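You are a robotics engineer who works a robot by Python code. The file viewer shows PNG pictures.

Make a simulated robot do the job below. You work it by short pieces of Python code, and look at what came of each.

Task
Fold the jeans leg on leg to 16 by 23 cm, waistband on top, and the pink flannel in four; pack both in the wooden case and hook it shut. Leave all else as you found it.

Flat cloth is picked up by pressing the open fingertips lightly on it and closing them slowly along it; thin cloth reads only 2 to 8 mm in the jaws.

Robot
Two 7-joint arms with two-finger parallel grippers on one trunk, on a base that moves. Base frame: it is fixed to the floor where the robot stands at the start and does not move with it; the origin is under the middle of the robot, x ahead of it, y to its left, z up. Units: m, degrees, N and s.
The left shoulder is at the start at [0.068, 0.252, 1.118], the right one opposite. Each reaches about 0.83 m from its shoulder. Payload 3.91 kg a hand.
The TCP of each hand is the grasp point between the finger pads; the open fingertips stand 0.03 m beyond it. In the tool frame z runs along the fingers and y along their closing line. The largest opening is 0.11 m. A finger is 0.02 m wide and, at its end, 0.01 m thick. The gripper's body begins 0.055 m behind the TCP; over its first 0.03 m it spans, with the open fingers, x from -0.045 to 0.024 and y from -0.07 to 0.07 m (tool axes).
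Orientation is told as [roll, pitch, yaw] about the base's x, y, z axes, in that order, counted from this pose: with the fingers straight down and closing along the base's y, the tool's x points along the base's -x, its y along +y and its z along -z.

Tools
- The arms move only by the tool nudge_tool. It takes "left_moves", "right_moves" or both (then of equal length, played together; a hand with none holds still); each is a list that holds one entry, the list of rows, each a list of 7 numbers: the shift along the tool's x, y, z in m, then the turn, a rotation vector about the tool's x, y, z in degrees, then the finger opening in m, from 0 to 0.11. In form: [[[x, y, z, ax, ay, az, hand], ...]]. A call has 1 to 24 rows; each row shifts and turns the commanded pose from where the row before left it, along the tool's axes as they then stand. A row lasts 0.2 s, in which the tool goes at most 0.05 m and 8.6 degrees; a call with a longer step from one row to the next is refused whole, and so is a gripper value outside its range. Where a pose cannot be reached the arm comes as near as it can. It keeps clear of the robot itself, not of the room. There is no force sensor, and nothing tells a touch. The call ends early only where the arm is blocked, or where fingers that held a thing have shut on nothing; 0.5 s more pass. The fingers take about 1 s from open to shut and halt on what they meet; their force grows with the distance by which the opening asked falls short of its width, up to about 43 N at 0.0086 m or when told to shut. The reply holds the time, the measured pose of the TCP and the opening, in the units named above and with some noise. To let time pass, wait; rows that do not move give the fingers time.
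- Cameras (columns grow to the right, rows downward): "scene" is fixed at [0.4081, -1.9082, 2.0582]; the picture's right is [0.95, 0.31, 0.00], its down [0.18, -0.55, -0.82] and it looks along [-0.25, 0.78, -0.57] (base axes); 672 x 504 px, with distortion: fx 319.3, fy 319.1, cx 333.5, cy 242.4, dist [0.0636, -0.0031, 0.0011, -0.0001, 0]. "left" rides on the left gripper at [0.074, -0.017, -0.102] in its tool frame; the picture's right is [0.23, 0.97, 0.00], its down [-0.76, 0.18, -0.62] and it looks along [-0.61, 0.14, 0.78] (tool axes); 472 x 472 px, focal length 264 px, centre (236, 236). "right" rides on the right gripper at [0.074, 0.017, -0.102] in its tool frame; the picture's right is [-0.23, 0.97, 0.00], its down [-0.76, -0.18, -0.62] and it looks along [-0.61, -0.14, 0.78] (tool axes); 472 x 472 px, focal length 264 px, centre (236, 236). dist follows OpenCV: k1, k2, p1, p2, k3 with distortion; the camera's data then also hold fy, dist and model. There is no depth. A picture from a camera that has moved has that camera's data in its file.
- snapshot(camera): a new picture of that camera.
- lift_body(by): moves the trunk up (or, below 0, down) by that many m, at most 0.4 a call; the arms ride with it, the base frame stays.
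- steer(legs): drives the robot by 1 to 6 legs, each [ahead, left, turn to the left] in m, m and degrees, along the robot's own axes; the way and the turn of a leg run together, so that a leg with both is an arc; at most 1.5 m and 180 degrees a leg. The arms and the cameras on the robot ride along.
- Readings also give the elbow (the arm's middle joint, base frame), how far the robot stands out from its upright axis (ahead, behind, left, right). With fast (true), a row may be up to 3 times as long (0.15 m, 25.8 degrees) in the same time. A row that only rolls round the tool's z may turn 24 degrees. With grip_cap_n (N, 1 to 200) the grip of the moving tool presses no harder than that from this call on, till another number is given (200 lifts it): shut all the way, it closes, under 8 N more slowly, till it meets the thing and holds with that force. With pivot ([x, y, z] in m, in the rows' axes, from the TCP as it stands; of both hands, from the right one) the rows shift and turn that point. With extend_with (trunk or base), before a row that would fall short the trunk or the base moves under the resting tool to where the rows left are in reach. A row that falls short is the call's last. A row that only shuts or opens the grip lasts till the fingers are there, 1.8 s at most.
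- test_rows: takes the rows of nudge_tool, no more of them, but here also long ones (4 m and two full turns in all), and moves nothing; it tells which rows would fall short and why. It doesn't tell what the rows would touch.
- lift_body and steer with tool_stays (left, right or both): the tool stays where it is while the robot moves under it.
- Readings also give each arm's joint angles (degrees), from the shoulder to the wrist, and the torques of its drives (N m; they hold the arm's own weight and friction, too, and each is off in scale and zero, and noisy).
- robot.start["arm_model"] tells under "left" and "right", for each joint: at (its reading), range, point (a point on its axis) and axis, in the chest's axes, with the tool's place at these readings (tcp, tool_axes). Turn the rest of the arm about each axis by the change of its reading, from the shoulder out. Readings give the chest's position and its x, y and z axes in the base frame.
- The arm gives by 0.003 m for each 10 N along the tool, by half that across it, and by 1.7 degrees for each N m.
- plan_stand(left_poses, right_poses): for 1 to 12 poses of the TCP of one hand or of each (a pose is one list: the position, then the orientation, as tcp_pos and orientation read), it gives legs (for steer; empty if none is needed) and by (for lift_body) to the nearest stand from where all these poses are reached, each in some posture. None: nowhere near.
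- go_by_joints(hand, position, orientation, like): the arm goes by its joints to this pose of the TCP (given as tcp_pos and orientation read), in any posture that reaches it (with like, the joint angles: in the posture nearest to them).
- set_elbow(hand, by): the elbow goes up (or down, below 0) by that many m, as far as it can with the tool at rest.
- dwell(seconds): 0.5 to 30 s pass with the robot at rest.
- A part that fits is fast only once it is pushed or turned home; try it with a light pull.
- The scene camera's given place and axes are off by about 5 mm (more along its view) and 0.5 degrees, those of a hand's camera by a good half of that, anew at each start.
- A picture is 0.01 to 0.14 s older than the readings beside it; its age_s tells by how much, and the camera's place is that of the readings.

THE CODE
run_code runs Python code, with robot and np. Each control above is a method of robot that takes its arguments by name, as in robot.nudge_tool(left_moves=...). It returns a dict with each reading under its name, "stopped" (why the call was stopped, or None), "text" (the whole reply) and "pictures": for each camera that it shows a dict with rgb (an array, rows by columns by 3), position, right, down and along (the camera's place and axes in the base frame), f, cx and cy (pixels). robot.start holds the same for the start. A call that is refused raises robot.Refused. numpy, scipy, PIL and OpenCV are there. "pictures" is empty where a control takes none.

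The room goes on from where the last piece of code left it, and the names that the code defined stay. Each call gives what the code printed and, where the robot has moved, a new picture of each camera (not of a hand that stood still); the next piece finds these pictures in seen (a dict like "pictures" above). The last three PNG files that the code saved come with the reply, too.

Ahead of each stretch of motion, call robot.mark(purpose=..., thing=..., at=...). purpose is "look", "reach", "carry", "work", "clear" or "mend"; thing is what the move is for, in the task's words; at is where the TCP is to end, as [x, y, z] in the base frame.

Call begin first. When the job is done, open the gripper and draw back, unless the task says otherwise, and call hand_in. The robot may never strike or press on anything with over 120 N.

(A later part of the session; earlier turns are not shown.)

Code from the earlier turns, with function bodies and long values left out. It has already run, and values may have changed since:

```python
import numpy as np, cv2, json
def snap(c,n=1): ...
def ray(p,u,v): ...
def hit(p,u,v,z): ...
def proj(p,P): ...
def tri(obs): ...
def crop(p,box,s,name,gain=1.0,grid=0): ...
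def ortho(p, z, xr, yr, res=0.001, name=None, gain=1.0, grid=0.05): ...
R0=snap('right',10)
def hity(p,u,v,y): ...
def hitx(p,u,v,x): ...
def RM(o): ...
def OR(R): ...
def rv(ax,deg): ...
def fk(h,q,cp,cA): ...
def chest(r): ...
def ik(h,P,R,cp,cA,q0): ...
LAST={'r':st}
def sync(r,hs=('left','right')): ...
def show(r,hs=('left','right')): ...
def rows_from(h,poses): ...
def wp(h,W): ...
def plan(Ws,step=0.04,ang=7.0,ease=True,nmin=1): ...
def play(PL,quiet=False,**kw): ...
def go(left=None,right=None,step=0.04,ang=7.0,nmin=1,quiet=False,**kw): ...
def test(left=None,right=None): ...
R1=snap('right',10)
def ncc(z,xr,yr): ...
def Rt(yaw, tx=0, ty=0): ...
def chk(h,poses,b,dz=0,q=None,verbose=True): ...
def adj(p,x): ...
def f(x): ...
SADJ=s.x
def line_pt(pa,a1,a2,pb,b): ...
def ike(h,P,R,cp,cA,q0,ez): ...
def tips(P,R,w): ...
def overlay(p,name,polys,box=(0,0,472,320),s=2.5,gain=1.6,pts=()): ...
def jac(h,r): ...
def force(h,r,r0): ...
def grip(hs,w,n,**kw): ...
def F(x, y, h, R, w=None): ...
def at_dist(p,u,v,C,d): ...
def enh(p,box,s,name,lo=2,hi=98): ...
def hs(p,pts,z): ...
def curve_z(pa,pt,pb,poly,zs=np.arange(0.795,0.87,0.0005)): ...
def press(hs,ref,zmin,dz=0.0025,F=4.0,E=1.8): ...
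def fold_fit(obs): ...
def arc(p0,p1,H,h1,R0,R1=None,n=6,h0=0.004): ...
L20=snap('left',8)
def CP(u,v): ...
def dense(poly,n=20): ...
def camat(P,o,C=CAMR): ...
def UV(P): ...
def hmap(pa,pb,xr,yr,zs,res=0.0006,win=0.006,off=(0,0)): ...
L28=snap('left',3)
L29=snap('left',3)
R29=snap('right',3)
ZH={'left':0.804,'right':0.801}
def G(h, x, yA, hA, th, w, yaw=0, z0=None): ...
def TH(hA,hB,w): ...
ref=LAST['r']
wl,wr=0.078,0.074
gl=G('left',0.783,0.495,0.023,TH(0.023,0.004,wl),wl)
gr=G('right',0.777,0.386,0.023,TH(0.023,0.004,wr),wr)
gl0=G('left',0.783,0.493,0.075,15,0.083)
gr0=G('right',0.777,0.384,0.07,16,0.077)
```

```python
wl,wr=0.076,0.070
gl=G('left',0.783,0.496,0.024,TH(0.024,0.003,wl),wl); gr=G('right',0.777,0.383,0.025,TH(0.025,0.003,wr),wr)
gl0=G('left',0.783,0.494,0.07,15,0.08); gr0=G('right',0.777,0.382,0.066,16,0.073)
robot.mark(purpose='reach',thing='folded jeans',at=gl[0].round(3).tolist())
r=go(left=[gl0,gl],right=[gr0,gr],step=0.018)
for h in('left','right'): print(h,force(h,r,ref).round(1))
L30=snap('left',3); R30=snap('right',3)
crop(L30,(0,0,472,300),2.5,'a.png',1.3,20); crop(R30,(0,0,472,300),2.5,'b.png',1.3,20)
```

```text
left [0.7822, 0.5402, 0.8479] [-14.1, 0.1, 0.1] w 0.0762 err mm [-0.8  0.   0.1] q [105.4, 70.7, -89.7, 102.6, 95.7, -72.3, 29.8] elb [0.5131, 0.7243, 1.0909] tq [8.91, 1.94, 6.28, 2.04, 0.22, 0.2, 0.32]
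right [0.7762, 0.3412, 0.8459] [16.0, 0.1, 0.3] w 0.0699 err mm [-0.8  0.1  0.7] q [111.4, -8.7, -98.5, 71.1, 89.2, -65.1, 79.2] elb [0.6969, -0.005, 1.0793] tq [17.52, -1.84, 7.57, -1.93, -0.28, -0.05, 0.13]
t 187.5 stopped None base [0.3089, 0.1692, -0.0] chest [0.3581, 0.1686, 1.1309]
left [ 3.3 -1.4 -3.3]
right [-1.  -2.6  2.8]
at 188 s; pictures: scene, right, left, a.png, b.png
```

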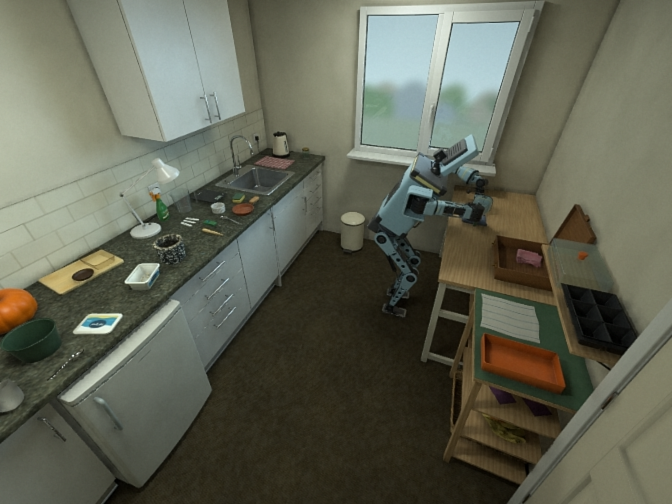

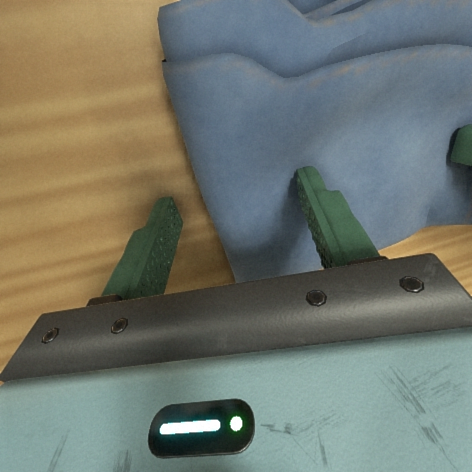

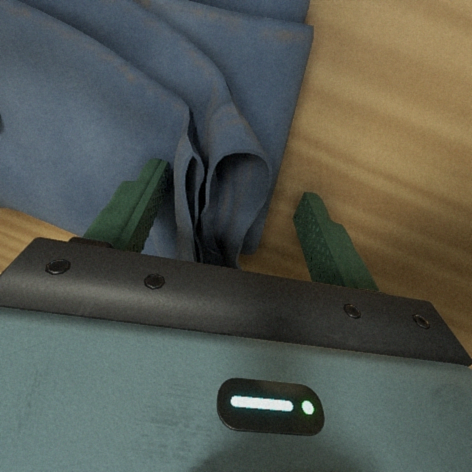

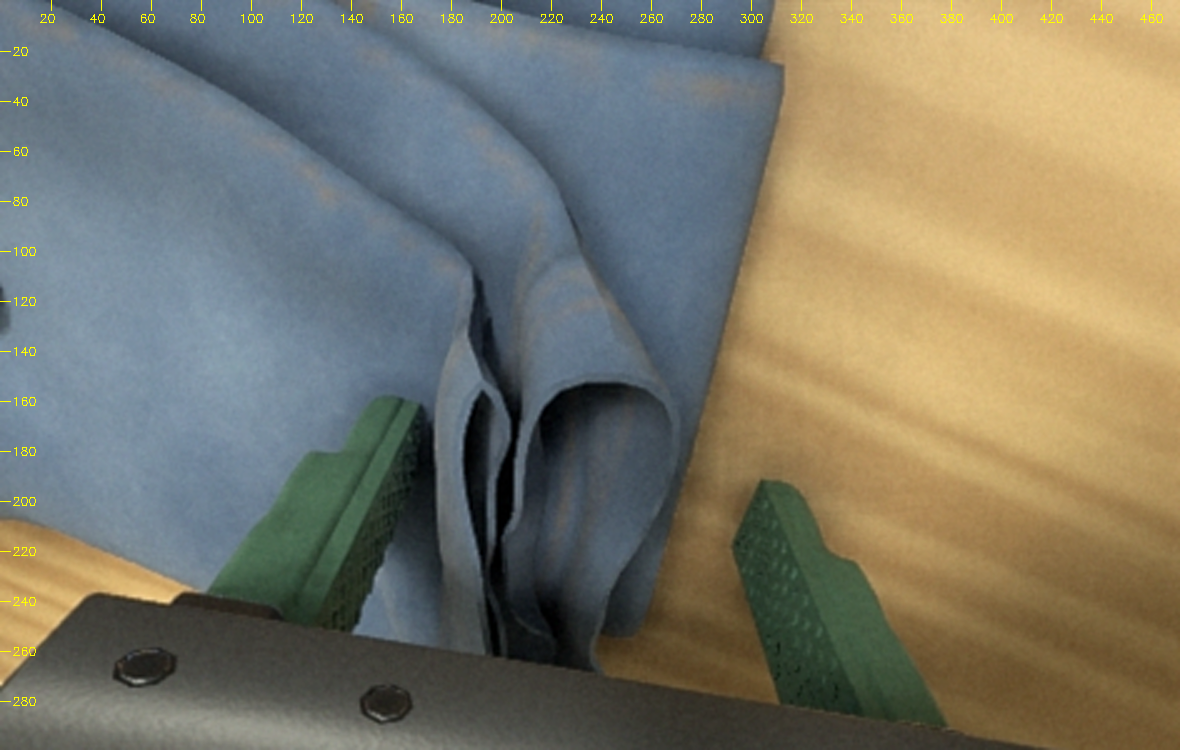

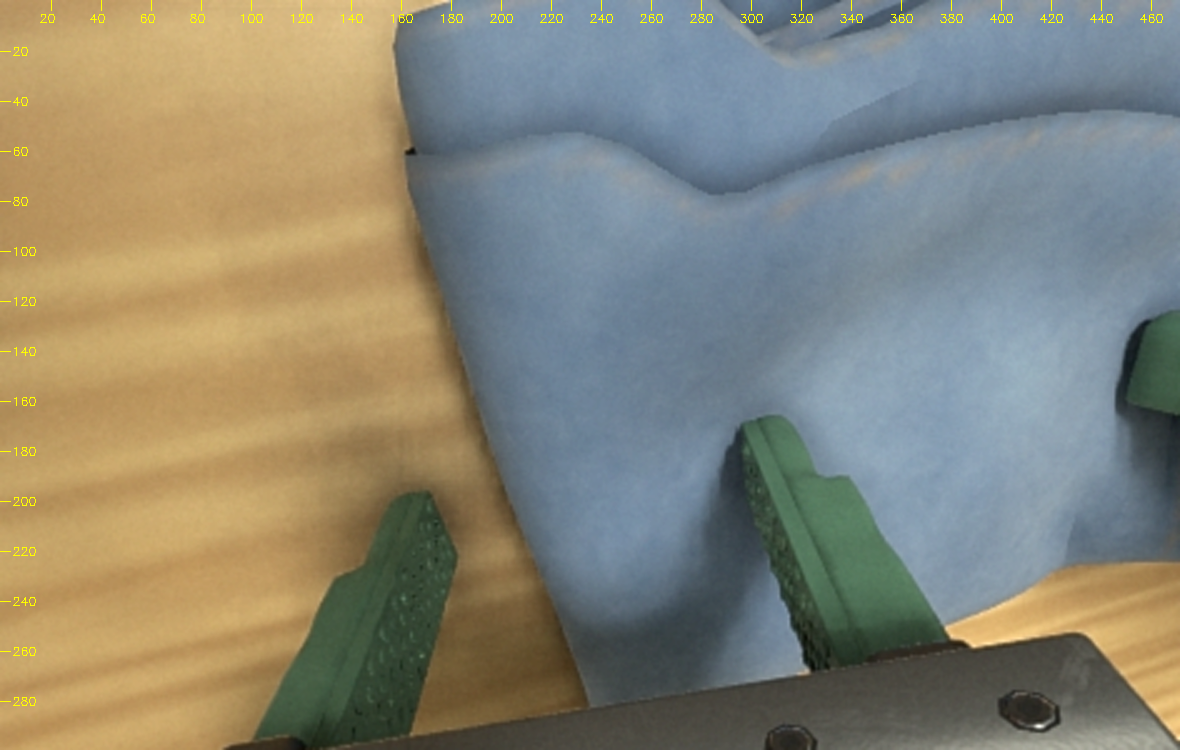

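```python
def sweep(h,x,yA,seq): return [G(h,x,yA,hA,TH(hA,hB,w),w) for hA,hB,w in seq]
sl=sweep('left',0.783,0.496,[(0.021,0.001,0.072),(0.018,-0.0005,0.067),(0.018,-0.0005,0.062),(0.018,-0.0005,0.057),(0.018,-0.0005,0.052)])
sr=sweep('right',0.777,0.383,[(0.023,0.001,0.066),(0.021,0,0.062),(0.021,0,0.058),(0.021,0,0.054),(0.021,0,0.049)])
robot.mark(purpose='reach',thing='folded jeans',at=sl[-1][0].round(3).tolist())
r=play({'left':sl,'right':sr})
for h in('left','right'): print(h,force(h,r,ref).round(1))
L31=snap('left',3); R31=snap('right',3)
crop(L31,(0,0,472,300),2.5,'a.png',1.5,20); crop(R31,(0,0,472,300),2.5,'b.png',1.2,20)
```

```text
left [0.7827, 0.5302, 0.8431] [-17.3, -0.2, 0.2] w 0.0525 err mm [-0.3  0.4  0.2] q [103.8, 70.5, -89.1, 102.3, 97.9, -69.7, 28.6] elb [0.5129, 0.7241, 1.0879] tq [8.16, 1.51, 6.28, 2.91, 0.5, 0.61, 0.21]
right [0.776, 0.3494, 0.8427] [21.0, -0.1, 0.1] w 0.0492 err mm [-1.  -0.   1.4] q [109.5, -7.3, -97.5, 72.5, 87.5, -60.7, 79.3] elb [0.6969, -0.013, 1.0692] tq [16.87, -2.3, 7.06, -1.77, -0.27, -0.01, 0.08]
t 189.0 stopped None base [0.3089, 0.1692, -0.0] chest [0.3579, 0.1686, 1.1309]
left [ 4.2  0.2 -2.9]
right [-0.7 -3.8  4.5]
at 192 s; pictures: scene, right, left, a.png, b.png
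```

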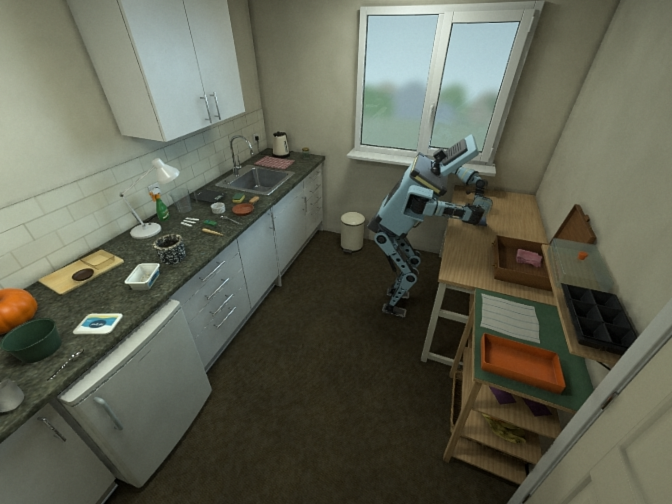

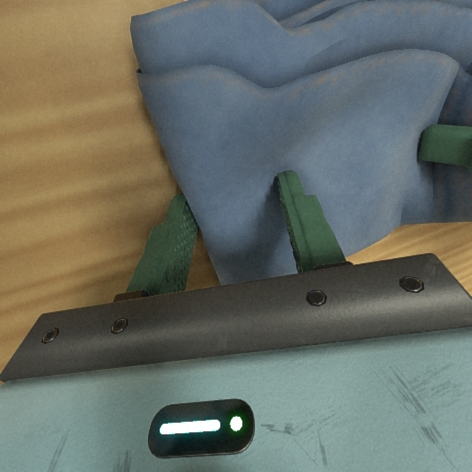

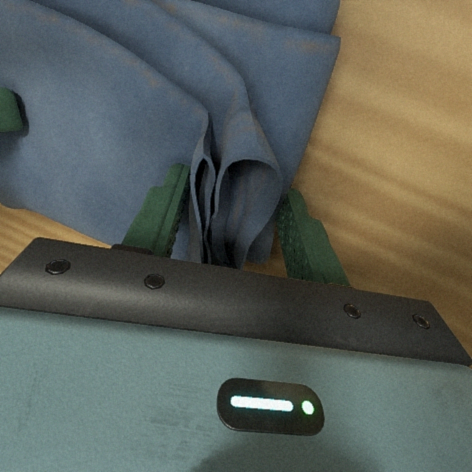

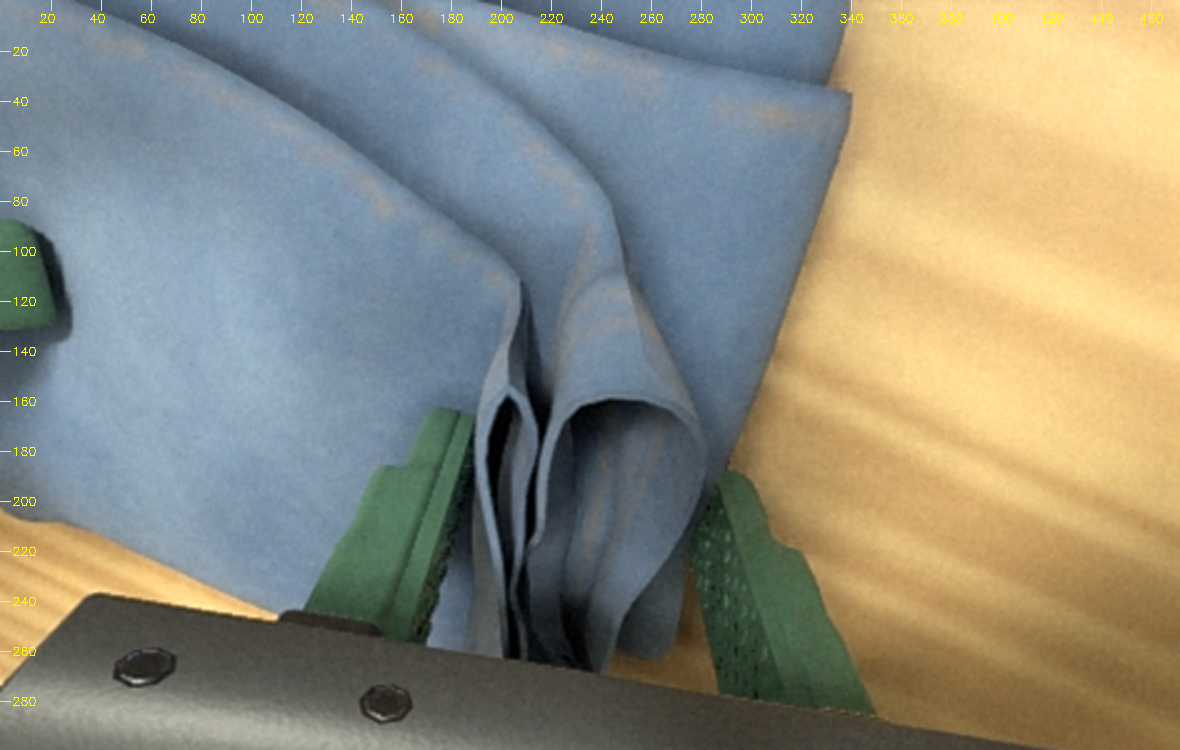

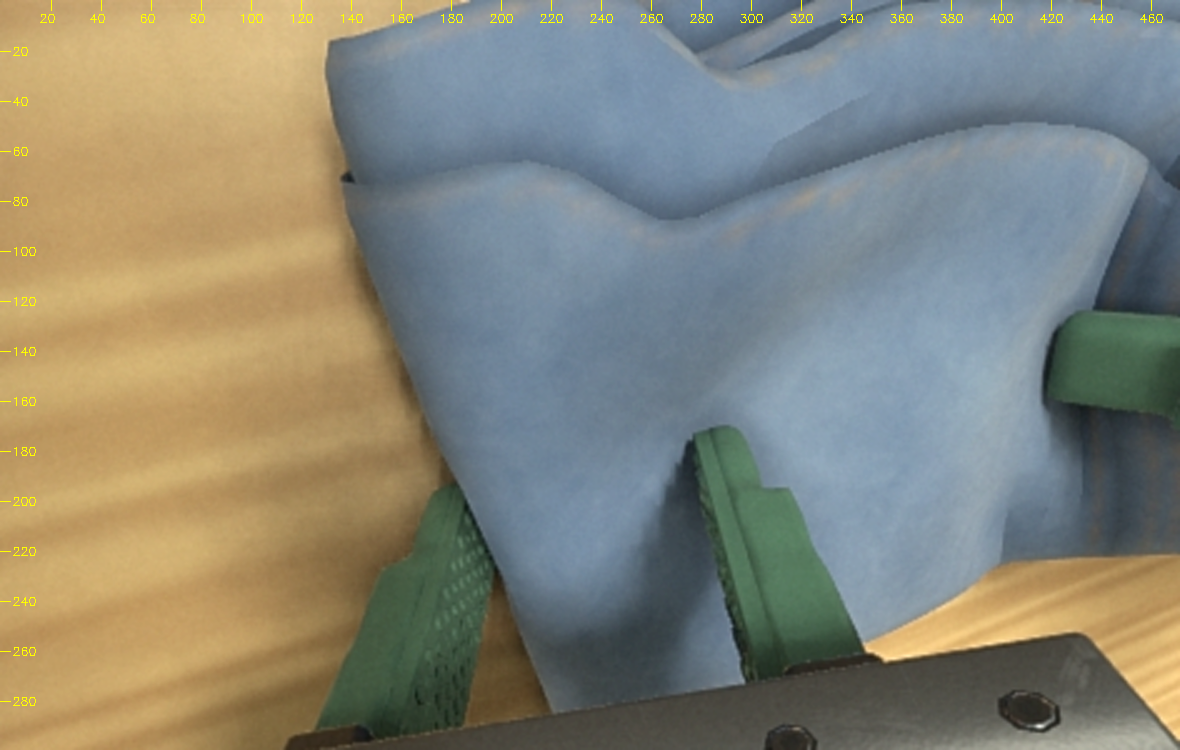

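```python
sl=sweep('left',0.783,0.496,[(0.016,-0.002,0.048),(0.0145,-0.003,0.044),(0.0145,-0.003,0.040),(0.0145,-0.003,0.036),(0.0145,-0.003,0.032),(0.015,-0.003,0.028)])
sr=sweep('right',0.777,0.383,[(0.0205,0,0.045),(0.020,0,0.042),(0.020,0,0.039),(0.020,0,0.0355),(0.020,0,0.032),(0.020,0,0.028)])
robot.mark(purpose='reach',thing='folded jeans',at=sl[-1][0].round(3).tolist())
r=play({'left':sl,'right':sr})
for h in('left','right'): print(h,force(h,r,ref).round(1))
L32=snap('left',3); R32=snap('right',3)
crop(L32,(0,0,472,300),2.5,'a.png',1.5,20); crop(R32,(0,0,472,300),2.5,'b.png',1.2,20)
```

```text
left [0.7826, 0.5236, 0.8416] [-28.5, -0.2, 0.3] w 0.0282 err mm [-0.4  1.1  2.8] q [99.6, 71.9, -86.5, 98.6, 109.6, -65.2, 18.9] elb [0.5039, 0.7272, 1.082] tq [6.94, 1.66, 5.21, 3.56, 0.51, 0.36, 0.23]
right [0.7759, 0.3537, 0.8407] [31.7, 0.0, -0.1] w 0.0282 err mm [-1.1 -1.6  1.6] q [105.4, -2.4, -95.0, 77.2, 84.7, -51.8, 78.3] elb [0.6982, -0.0411, 1.046] tq [16.41, -3.81, 7.17, -0.47, -0.16, 0.29, 0.14]
t 194.4 stopped None base [0.3089, 0.1692, -0.0] chest [0.3578, 0.1685, 1.1309]
left [ 6.6  0.4 -1.6]
right [ 1.5 -5.5  4. ]
at 194 s; pictures: scene, right, left, a.png, b.png
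```

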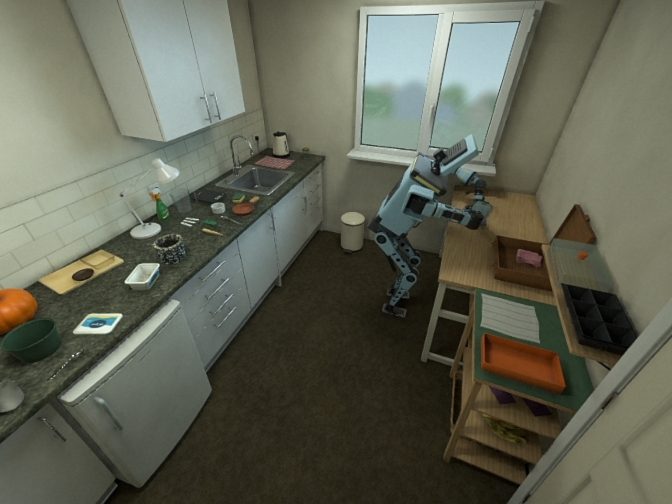

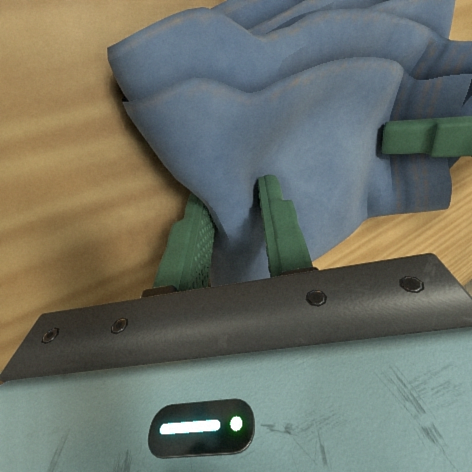

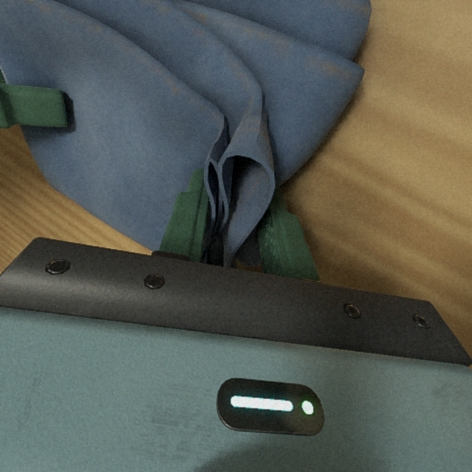

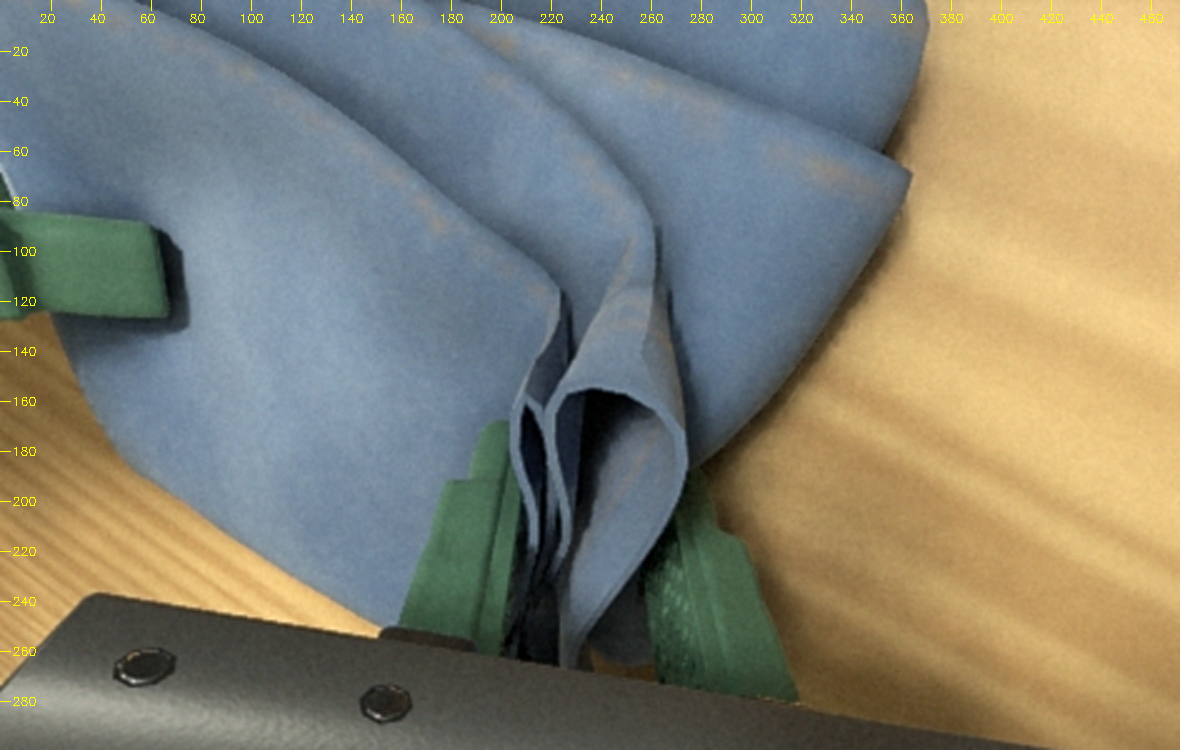

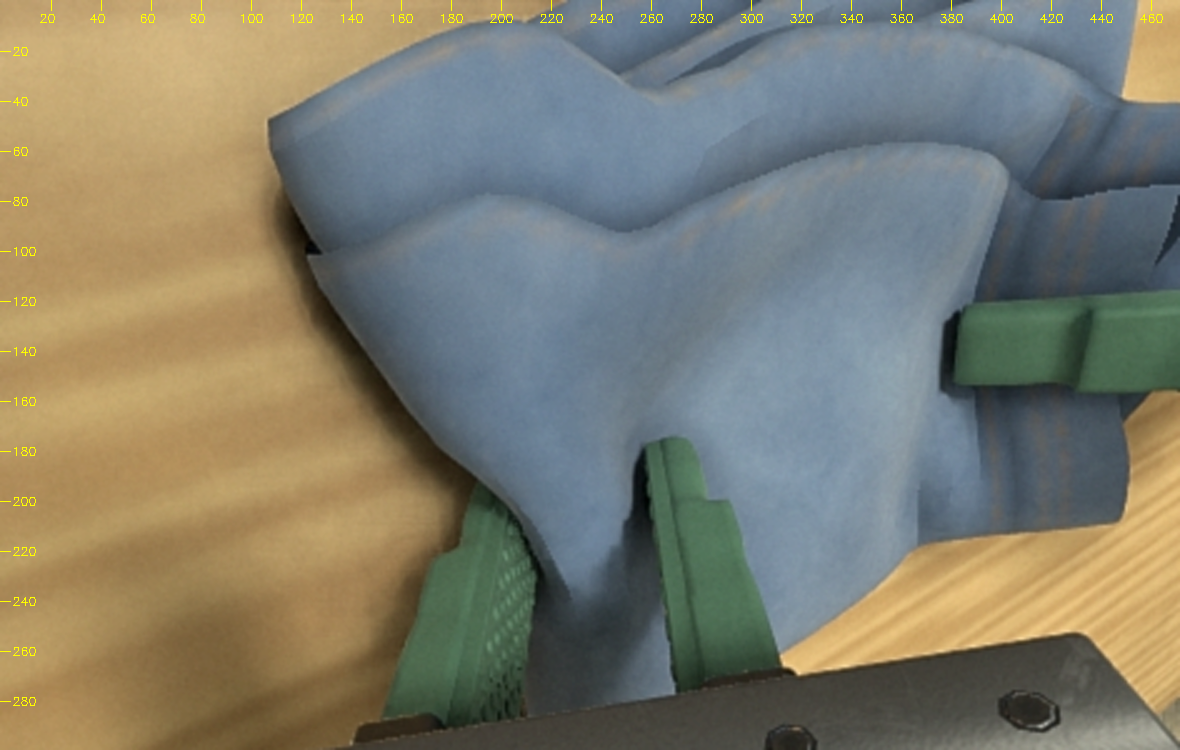

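```python
sl=sweep('left',0.783,0.496,[(0.016,-0.002,0.0245),(0.0165,-0.002,0.021),(0.017,-0.001,0.0175)])
sr=sweep('right',0.777,0.383,[(0.0205,0.0005,0.0245),(0.0205,0.001,0.021),(0.0205,0.003,0.0175)])
thl=TH(0.017,-0.001,0.0175); thr=TH(0.0205,0.003,0.0175); print(thl,thr)
gl=G('left',0.783,0.4965,0.017,thl,0.013); gr=G('right',0.777,0.3825,0.0205,thr,0.013)
sl+=[gl,(gl[0],gl[1],0.0)]; sr+=[gr,(gr[0],gr[1],0.0)]
robot.mark(purpose='reach',thing='folded jeans',at=gl[0].round(3).tolist())
r=play({'left':sl,'right':sr},grip_cap_n=32)
for h in('left','right'): print(h,force(h,r,ref).round(1))
L33=snap('left',3); R33=snap('right',3)
crop(L33,(0,0,472,300),2.5,'a.png',1.5,20); crop(R33,(0,0,472,300),2.5,'b.png',1.2,20)
```

```text
40.88519289268354 39.52119635864218
left [0.7827, 0.522, 0.8411] [-40.7, -0.2, 0.2] w 0.0189 err mm [-0.3  0.9  1.7] q [94.3, 72.4, -83.6, 93.3, 124.2, -63.6, 6.1] elb [0.4979, 0.728, 1.073] tq [7.62, 2.55, 5.42, 3.48, 0.76, 0.16, 0.24]
right [0.7761, 0.3571, 0.8427] [39.4, 0.1, -0.1] w 0.0159 err mm [-0.9 -1.3  2.2] q [102.7, 0.6, -93.7, 79.6, 84.3, -44.9, 76.2] elb [0.696, -0.058, 1.031] tq [16.64, -4.55, 6.69, -0.49, -0.09, 0.23, 0.08]
t 196.1 stopped None base [0.3089, 0.1692, -0.0] chest [0.3579, 0.1685, 1.1308]
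left [ 7.8 -1.  -3.8]
right [ 1.4 -7.3  4.5]
at 196 s; pictures: scene, right, left, a.png, b.png
```

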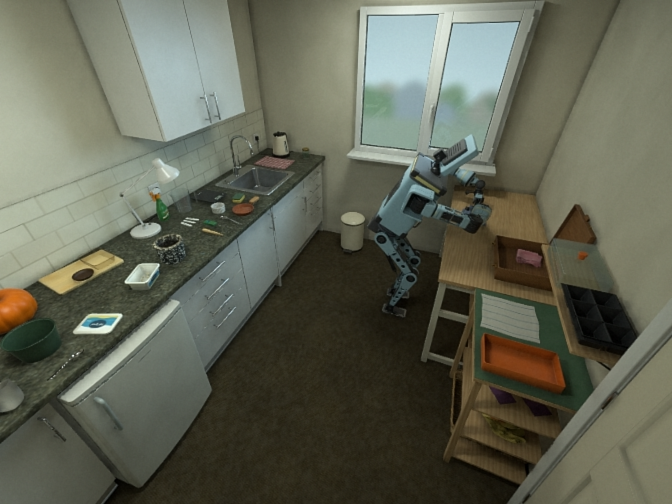

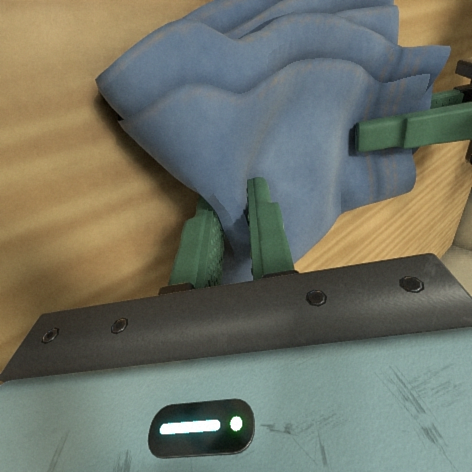

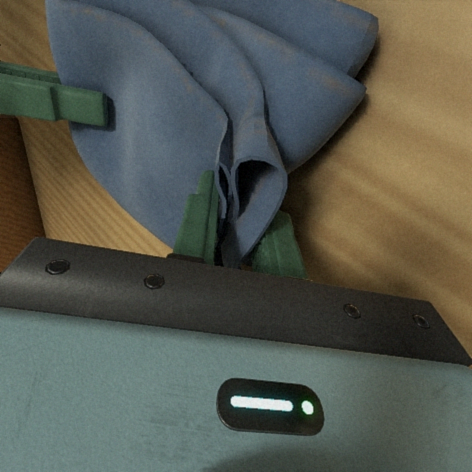

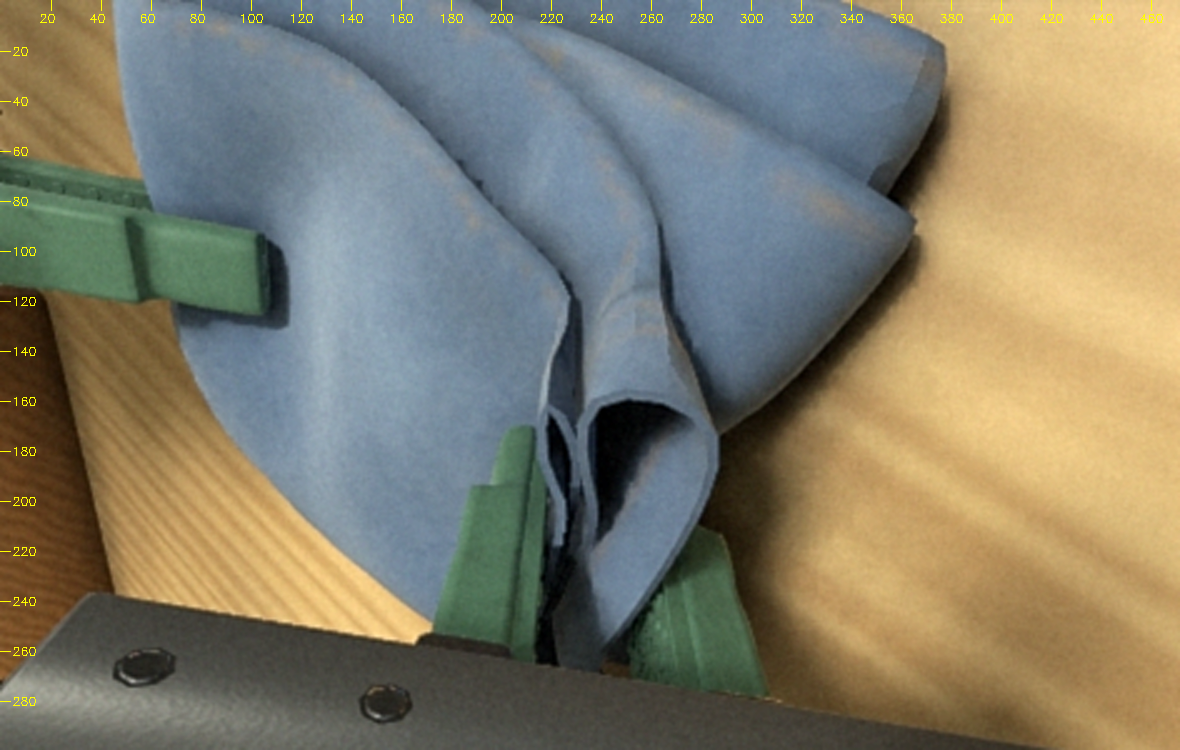

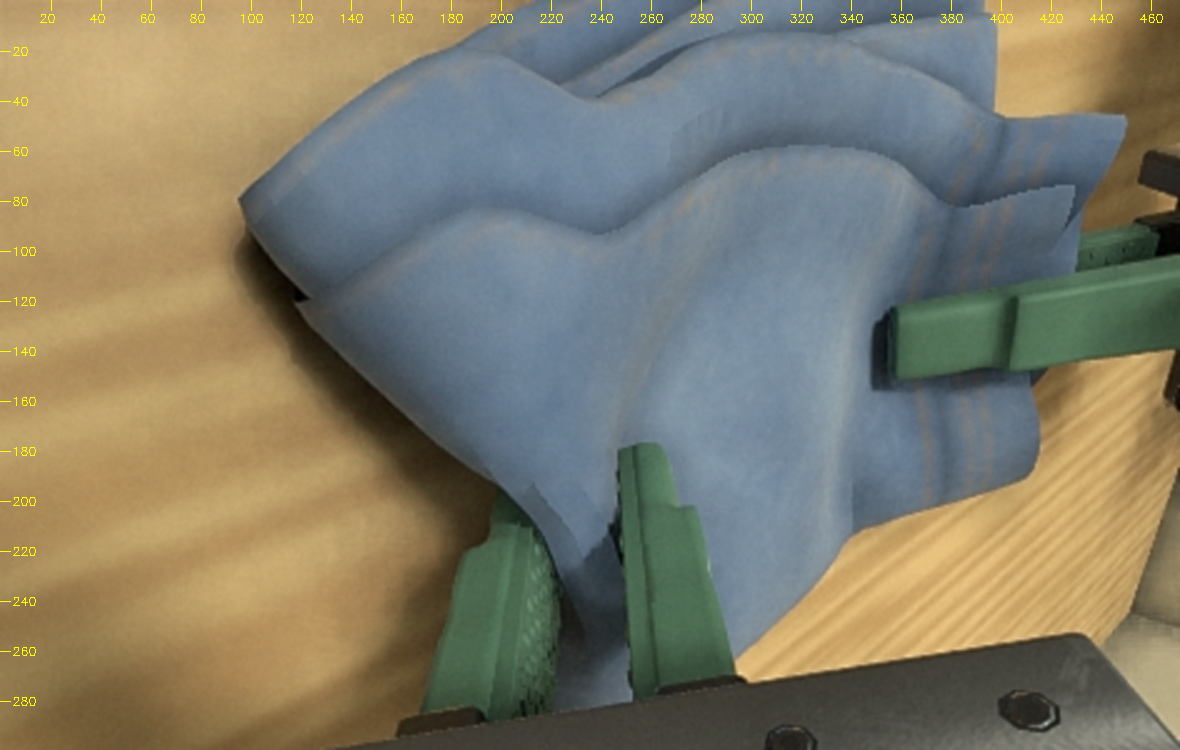

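```python
gl=G('left',0.783,0.4985,0.017+0.055,38,0.0189); gr=G('right',0.777,0.3805,0.0205+0.055,36,0.0159)
robot.mark(purpose='carry',thing='folded jeans',at=gl[0].round(3).tolist())
r=go(left=[(gl[0],gl[1],0.0)],right=[(gr[0],gr[1],0.0)],step=0.014)
L34=snap('left',3); R34=snap('right',3); S=snap('scene',4)
crop(L34,(0,0,472,300),2.5,'a.png',1.5,20); crop(R34,(0,0,472,300),2.5,'b.png',1.2,20); crop(S,(420,160,560,265),8,'c.png',1.3)
```

```text
left [0.7828, 0.524, 0.893] [-38.1, 0.1, 0.1] w 0.0186 err mm [-0.2 -0.4 -0.8] q [102.0, 74.5, -83.7, 97.3, 122.0, -69.0, 13.3] elb [0.4922, 0.733, 1.092] tq [9.26, 3.43, 7.33, 1.11, 0.55, 0.2, 0.3]
right [0.7765, 0.3567, 0.8958] [36.3, 0.0, 0.0] w 0.0153 err mm [-0.5  0.3 -0.3] q [109.5, 0.0, -91.9, 81.8, 87.8, -51.1, 79.7] elb [0.7038, -0.0549, 1.0701] tq [18.56, -2.71, 8.68, -1.08, -0.02, 0.03, 0.09]
t 197.6 stopped None base [0.3089, 0.1692, -0.0] chest [0.3583, 0.1688, 1.1305]
at 198 s; pictures: scene, right, left, a.png, b.png, c.png
```

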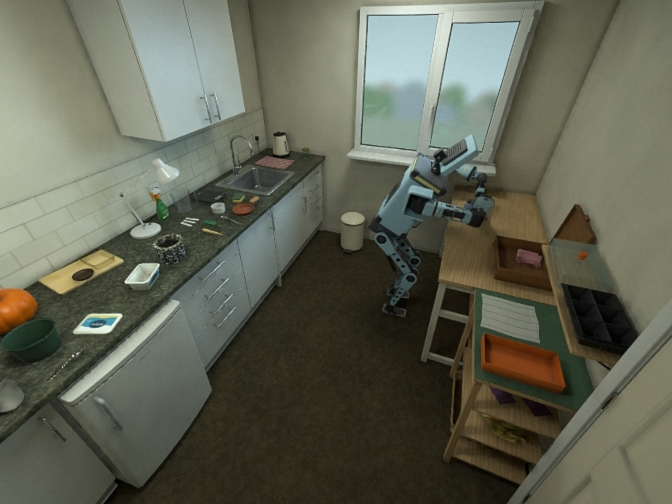

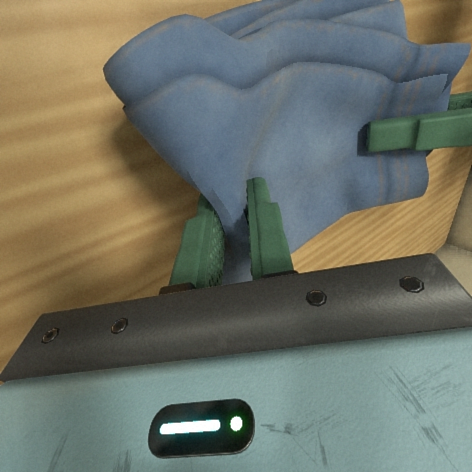

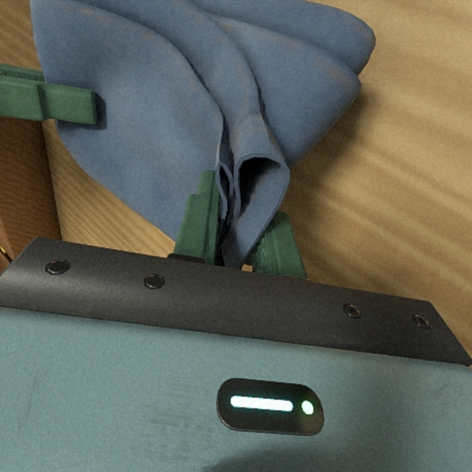

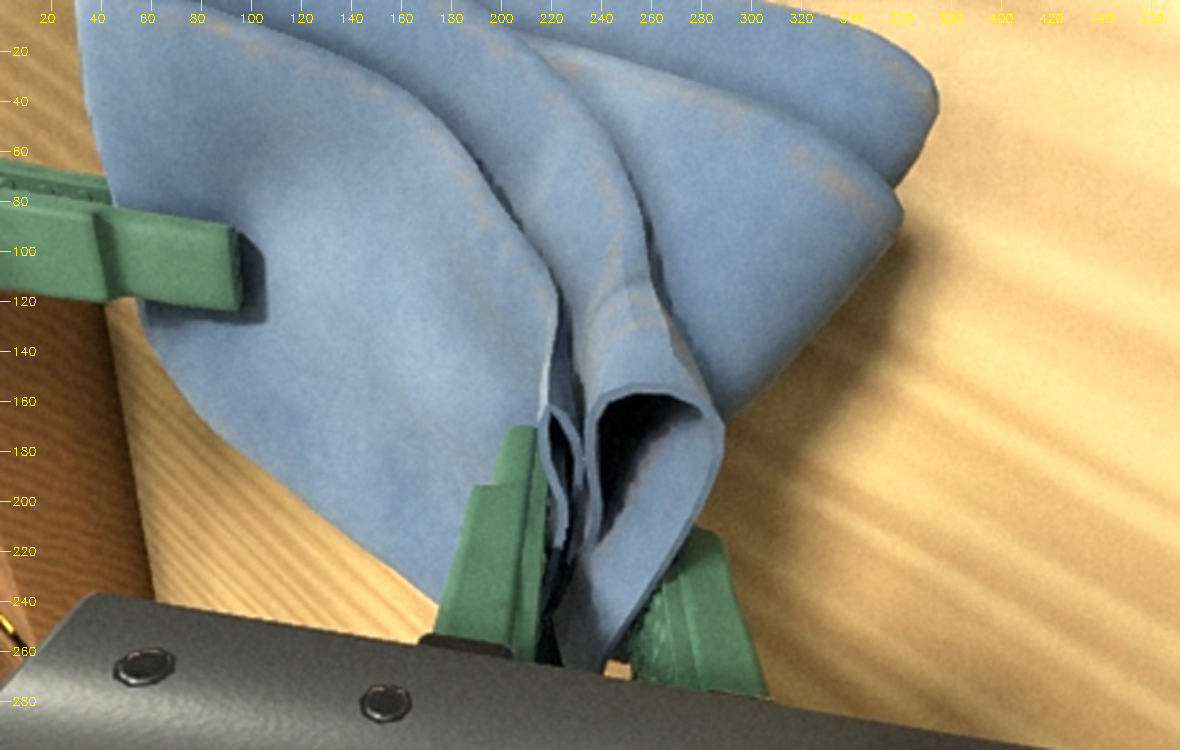

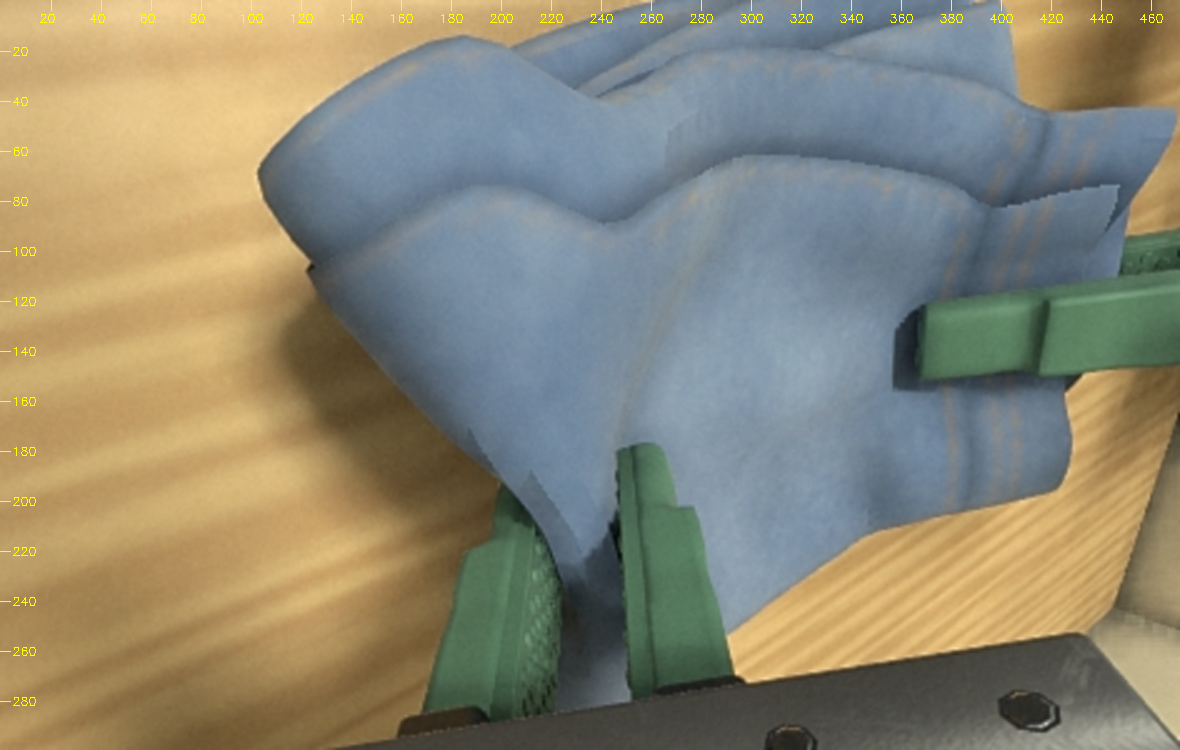

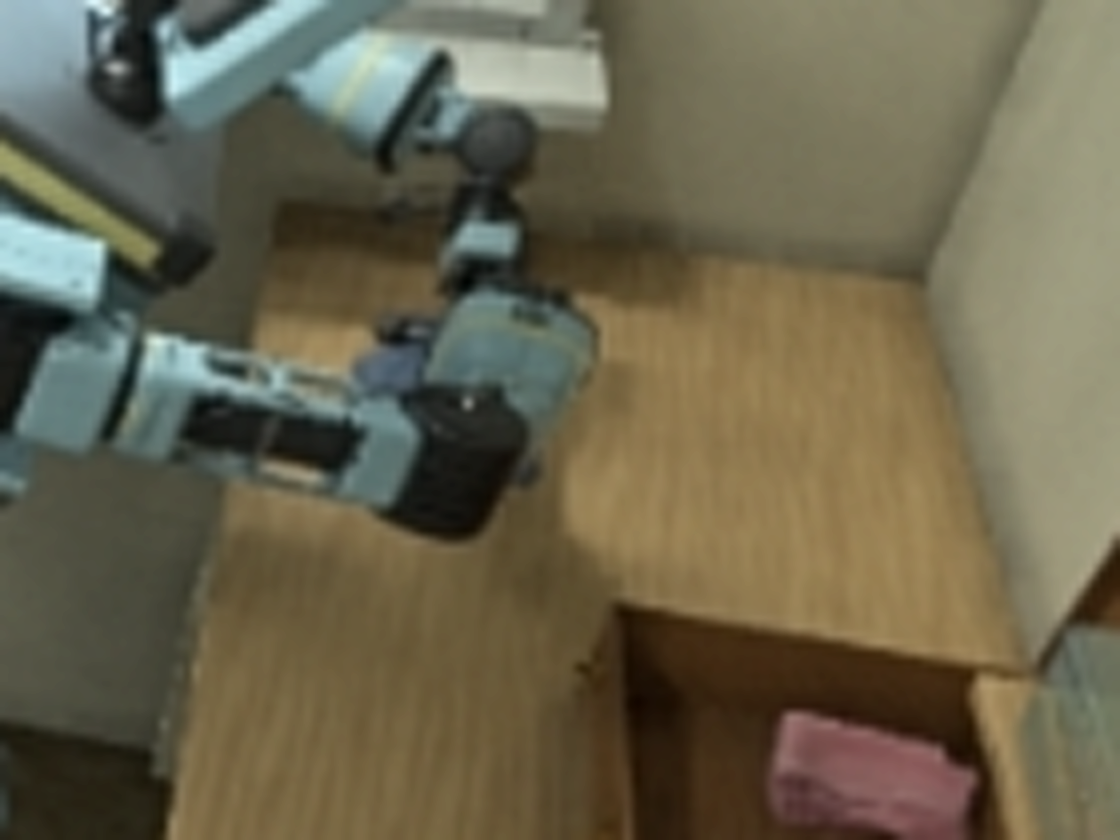

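```python
S=snap('scene',8); Sa=adj(S,SADJ)
crop(S,(470,185,660,385),6,'a.png',1.4,10)
crop(R0,(0,0,472,300),2.5,'b.png',1.3,20)
crop(R1,(0,0,472,300),2.5,'c.png',1.3,20)
```

```text
at 198 s; pictures: a.png, b.png, c.png
```

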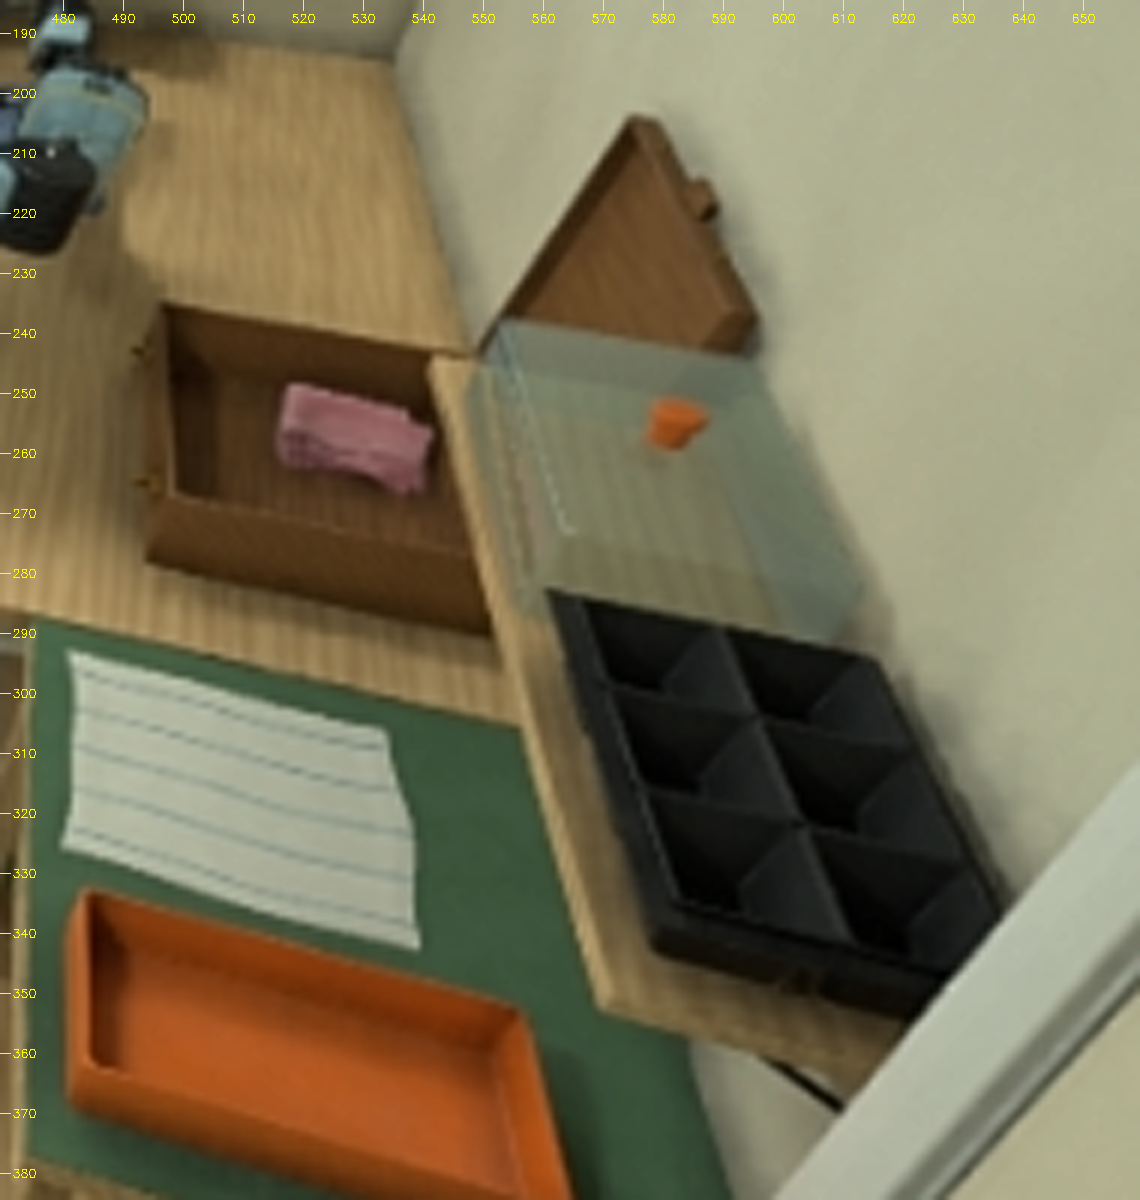

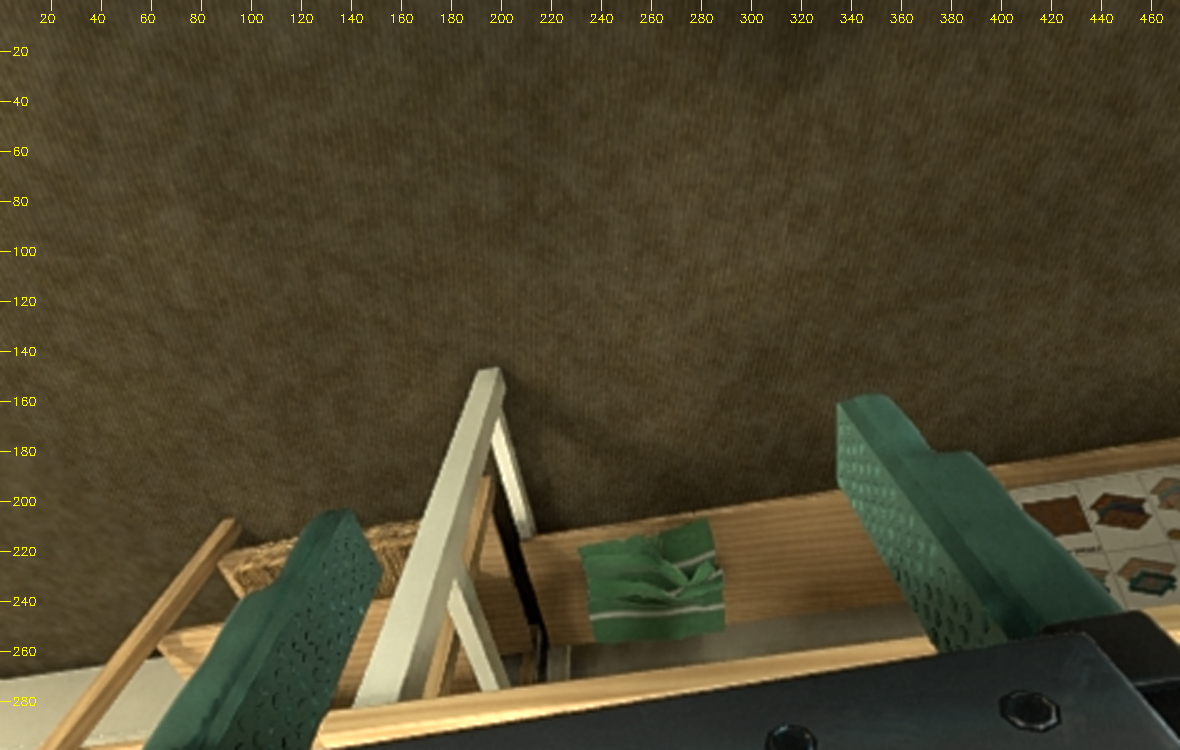

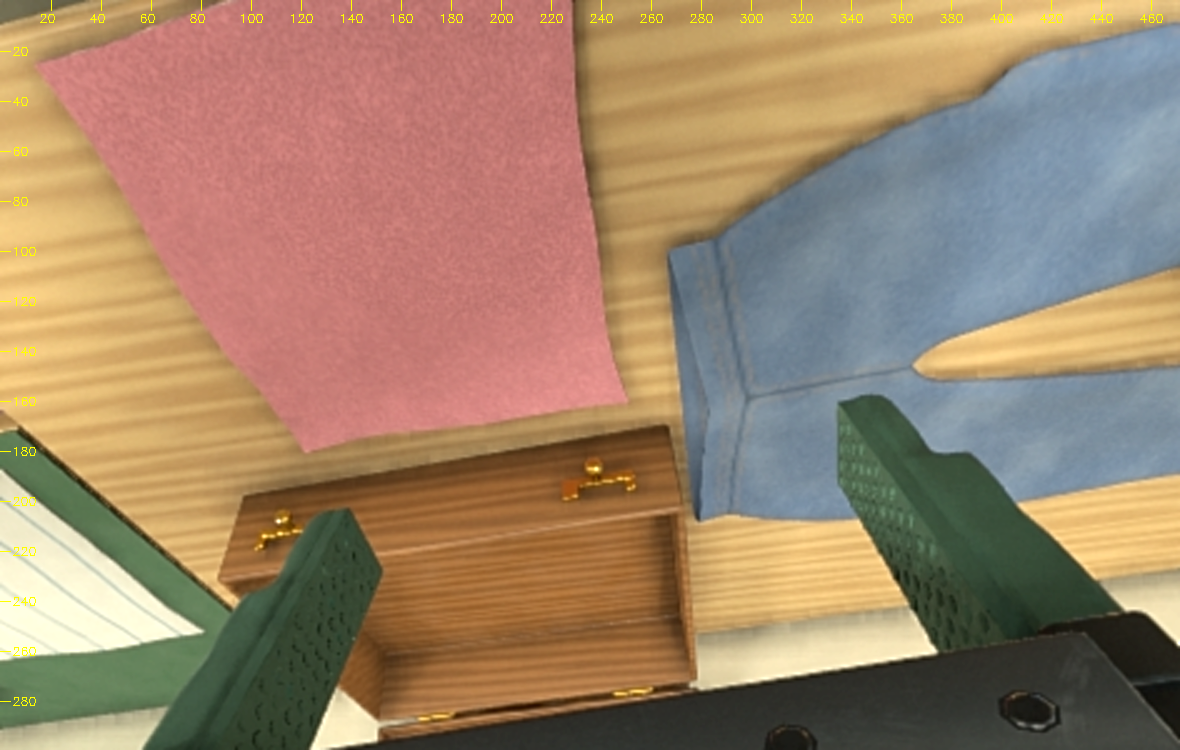

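```python
def hitplane(p,u,v,P0,n):
    d=ray(p,u,v); o=np.array(p['position']); n=np.array(n); return o+d*((np.array(P0)-o)@n)/(d@n)
print('wall base',[hit(Sa,u,v,0.802).round(3) for u,v in[(535,195),(547,240),(590,375)]])
nw=[np.cos(np.radians(-2.5)),np.sin(np.radians(-2.5)),0]
for u,v in[(583,250),(587,251),(594,244),(612,282)]: print(u,v,hitplane(Sa,u,v,[1.22,0,0],nw).round(3))
for z in(1.05,1.1,1.15,1.2,1.25,1.3): print(z,hit(Sa,542,244,z).round(3),hit(Sa,571,352,z).round(3))
# target poses in the case
for b in[(0.42,-0.04),(0.42,-0.08),(0.40,-0.10)]:
    print(b)
    chk('left',[((0.97,-0.03,1.0),Rt(-3.5,0,-35)),((0.97,-0.03,0.85),Rt(-3.5,0,-35))],b)
    chk('right',[((0.96,-0.19,1.0),Rt(-3.5,0,10)),((0.96,-0.19,0.85),Rt(-3.5,0,10))],b)
```

```text
wall base [array([1.27 , 0.983, 0.802]), array([1.228, 0.27 , 0.802]), array([ 1.18 , -0.789,  0.802])]
583 250 [ 1.211 -0.216  1.057]
587 251 [ 1.209 -0.256  1.078]
594 244 [ 1.208 -0.28   1.137]
612 282 [ 1.196 -0.56   1.13 ]
1.05 [ 1.035 -0.207  1.05 ] [ 0.996 -0.925  1.05 ]
1.1 [ 1.004 -0.29   1.1  ] [ 0.967 -0.973  1.1  ]
1.15 [ 0.973 -0.374  1.15 ] [ 0.938 -1.022  1.15 ]
1.2 [ 0.942 -0.457  1.2  ] [ 0.909 -1.07   1.2  ]
1.25 [ 0.912 -0.541  1.25 ] [ 0.88  -1.118  1.25 ]
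1.3 [ 0.881 -0.624  1.3  ] [ 0.851 -1.166  1.3  ]
(0.42, -0.04)
left [ 0.97 -0.03  1.  ] e0.0 [121.  27. -88.  89. 110. -63.  55.] [0.8  0.34 1.13]
left [ 0.97 -0.03  0.85] e0.0 [108.  26. -94.  86. 102. -51.  49.] [0.8  0.33 1.06]
right [ 0.96 -0.19  1.  ] e0.0 [127.  37. -90.  94. 102. -86.  61.] [ 0.77 -0.47  1.16]
right [ 0.96 -0.19  0.85] e0.0 [114.  36. -97.  94.  91. -72.  60.] [ 0.78 -0.46  1.09]
(0.42, -0.08)
left [ 0.97 -0.03  1.  ] e0.0 [120.  33. -87.  91. 111. -65.  52.] [0.79 0.33 1.13]
left [ 0.97 -0.03  0.85] e0.0 [107.  31. -93.  88. 103. -53.  45.] [0.78 0.32 1.06]
right [ 0.96 -0.19  1.  ] e0.0 [127.  31. -91.  92. 102. -85.  65.] [ 0.79 -0.48  1.16]
right [ 0.96 -0.19  0.85] e0.0 [114.  30. -98.  92.  91. -71.  64.] [ 0.79 -0.48  1.09]
(0.4, -0.1)
left [ 0.97 -0.03  1.  ] e0.0 [120.  33. -87.  87. 113. -67.  47.] [0.77 0.31 1.13]
left [ 0.97 -0.03  0.85] e0.0 [107.  32. -92.  83. 106. -55.  39.] [0.76 0.3  1.06]
right [ 0.96 -0.19  1.  ] e0.0 [127.  26. -90.  85. 102. -85.  63.] [ 0.78 -0.47  1.16]
right [ 0.96 -0.19  0.85] e0.0 [114.  26. -97.  85.  92. -72.  62.] [ 0.78 -0.47  1.09]
at 198 s; pictures: none, as the robot has not moved
```

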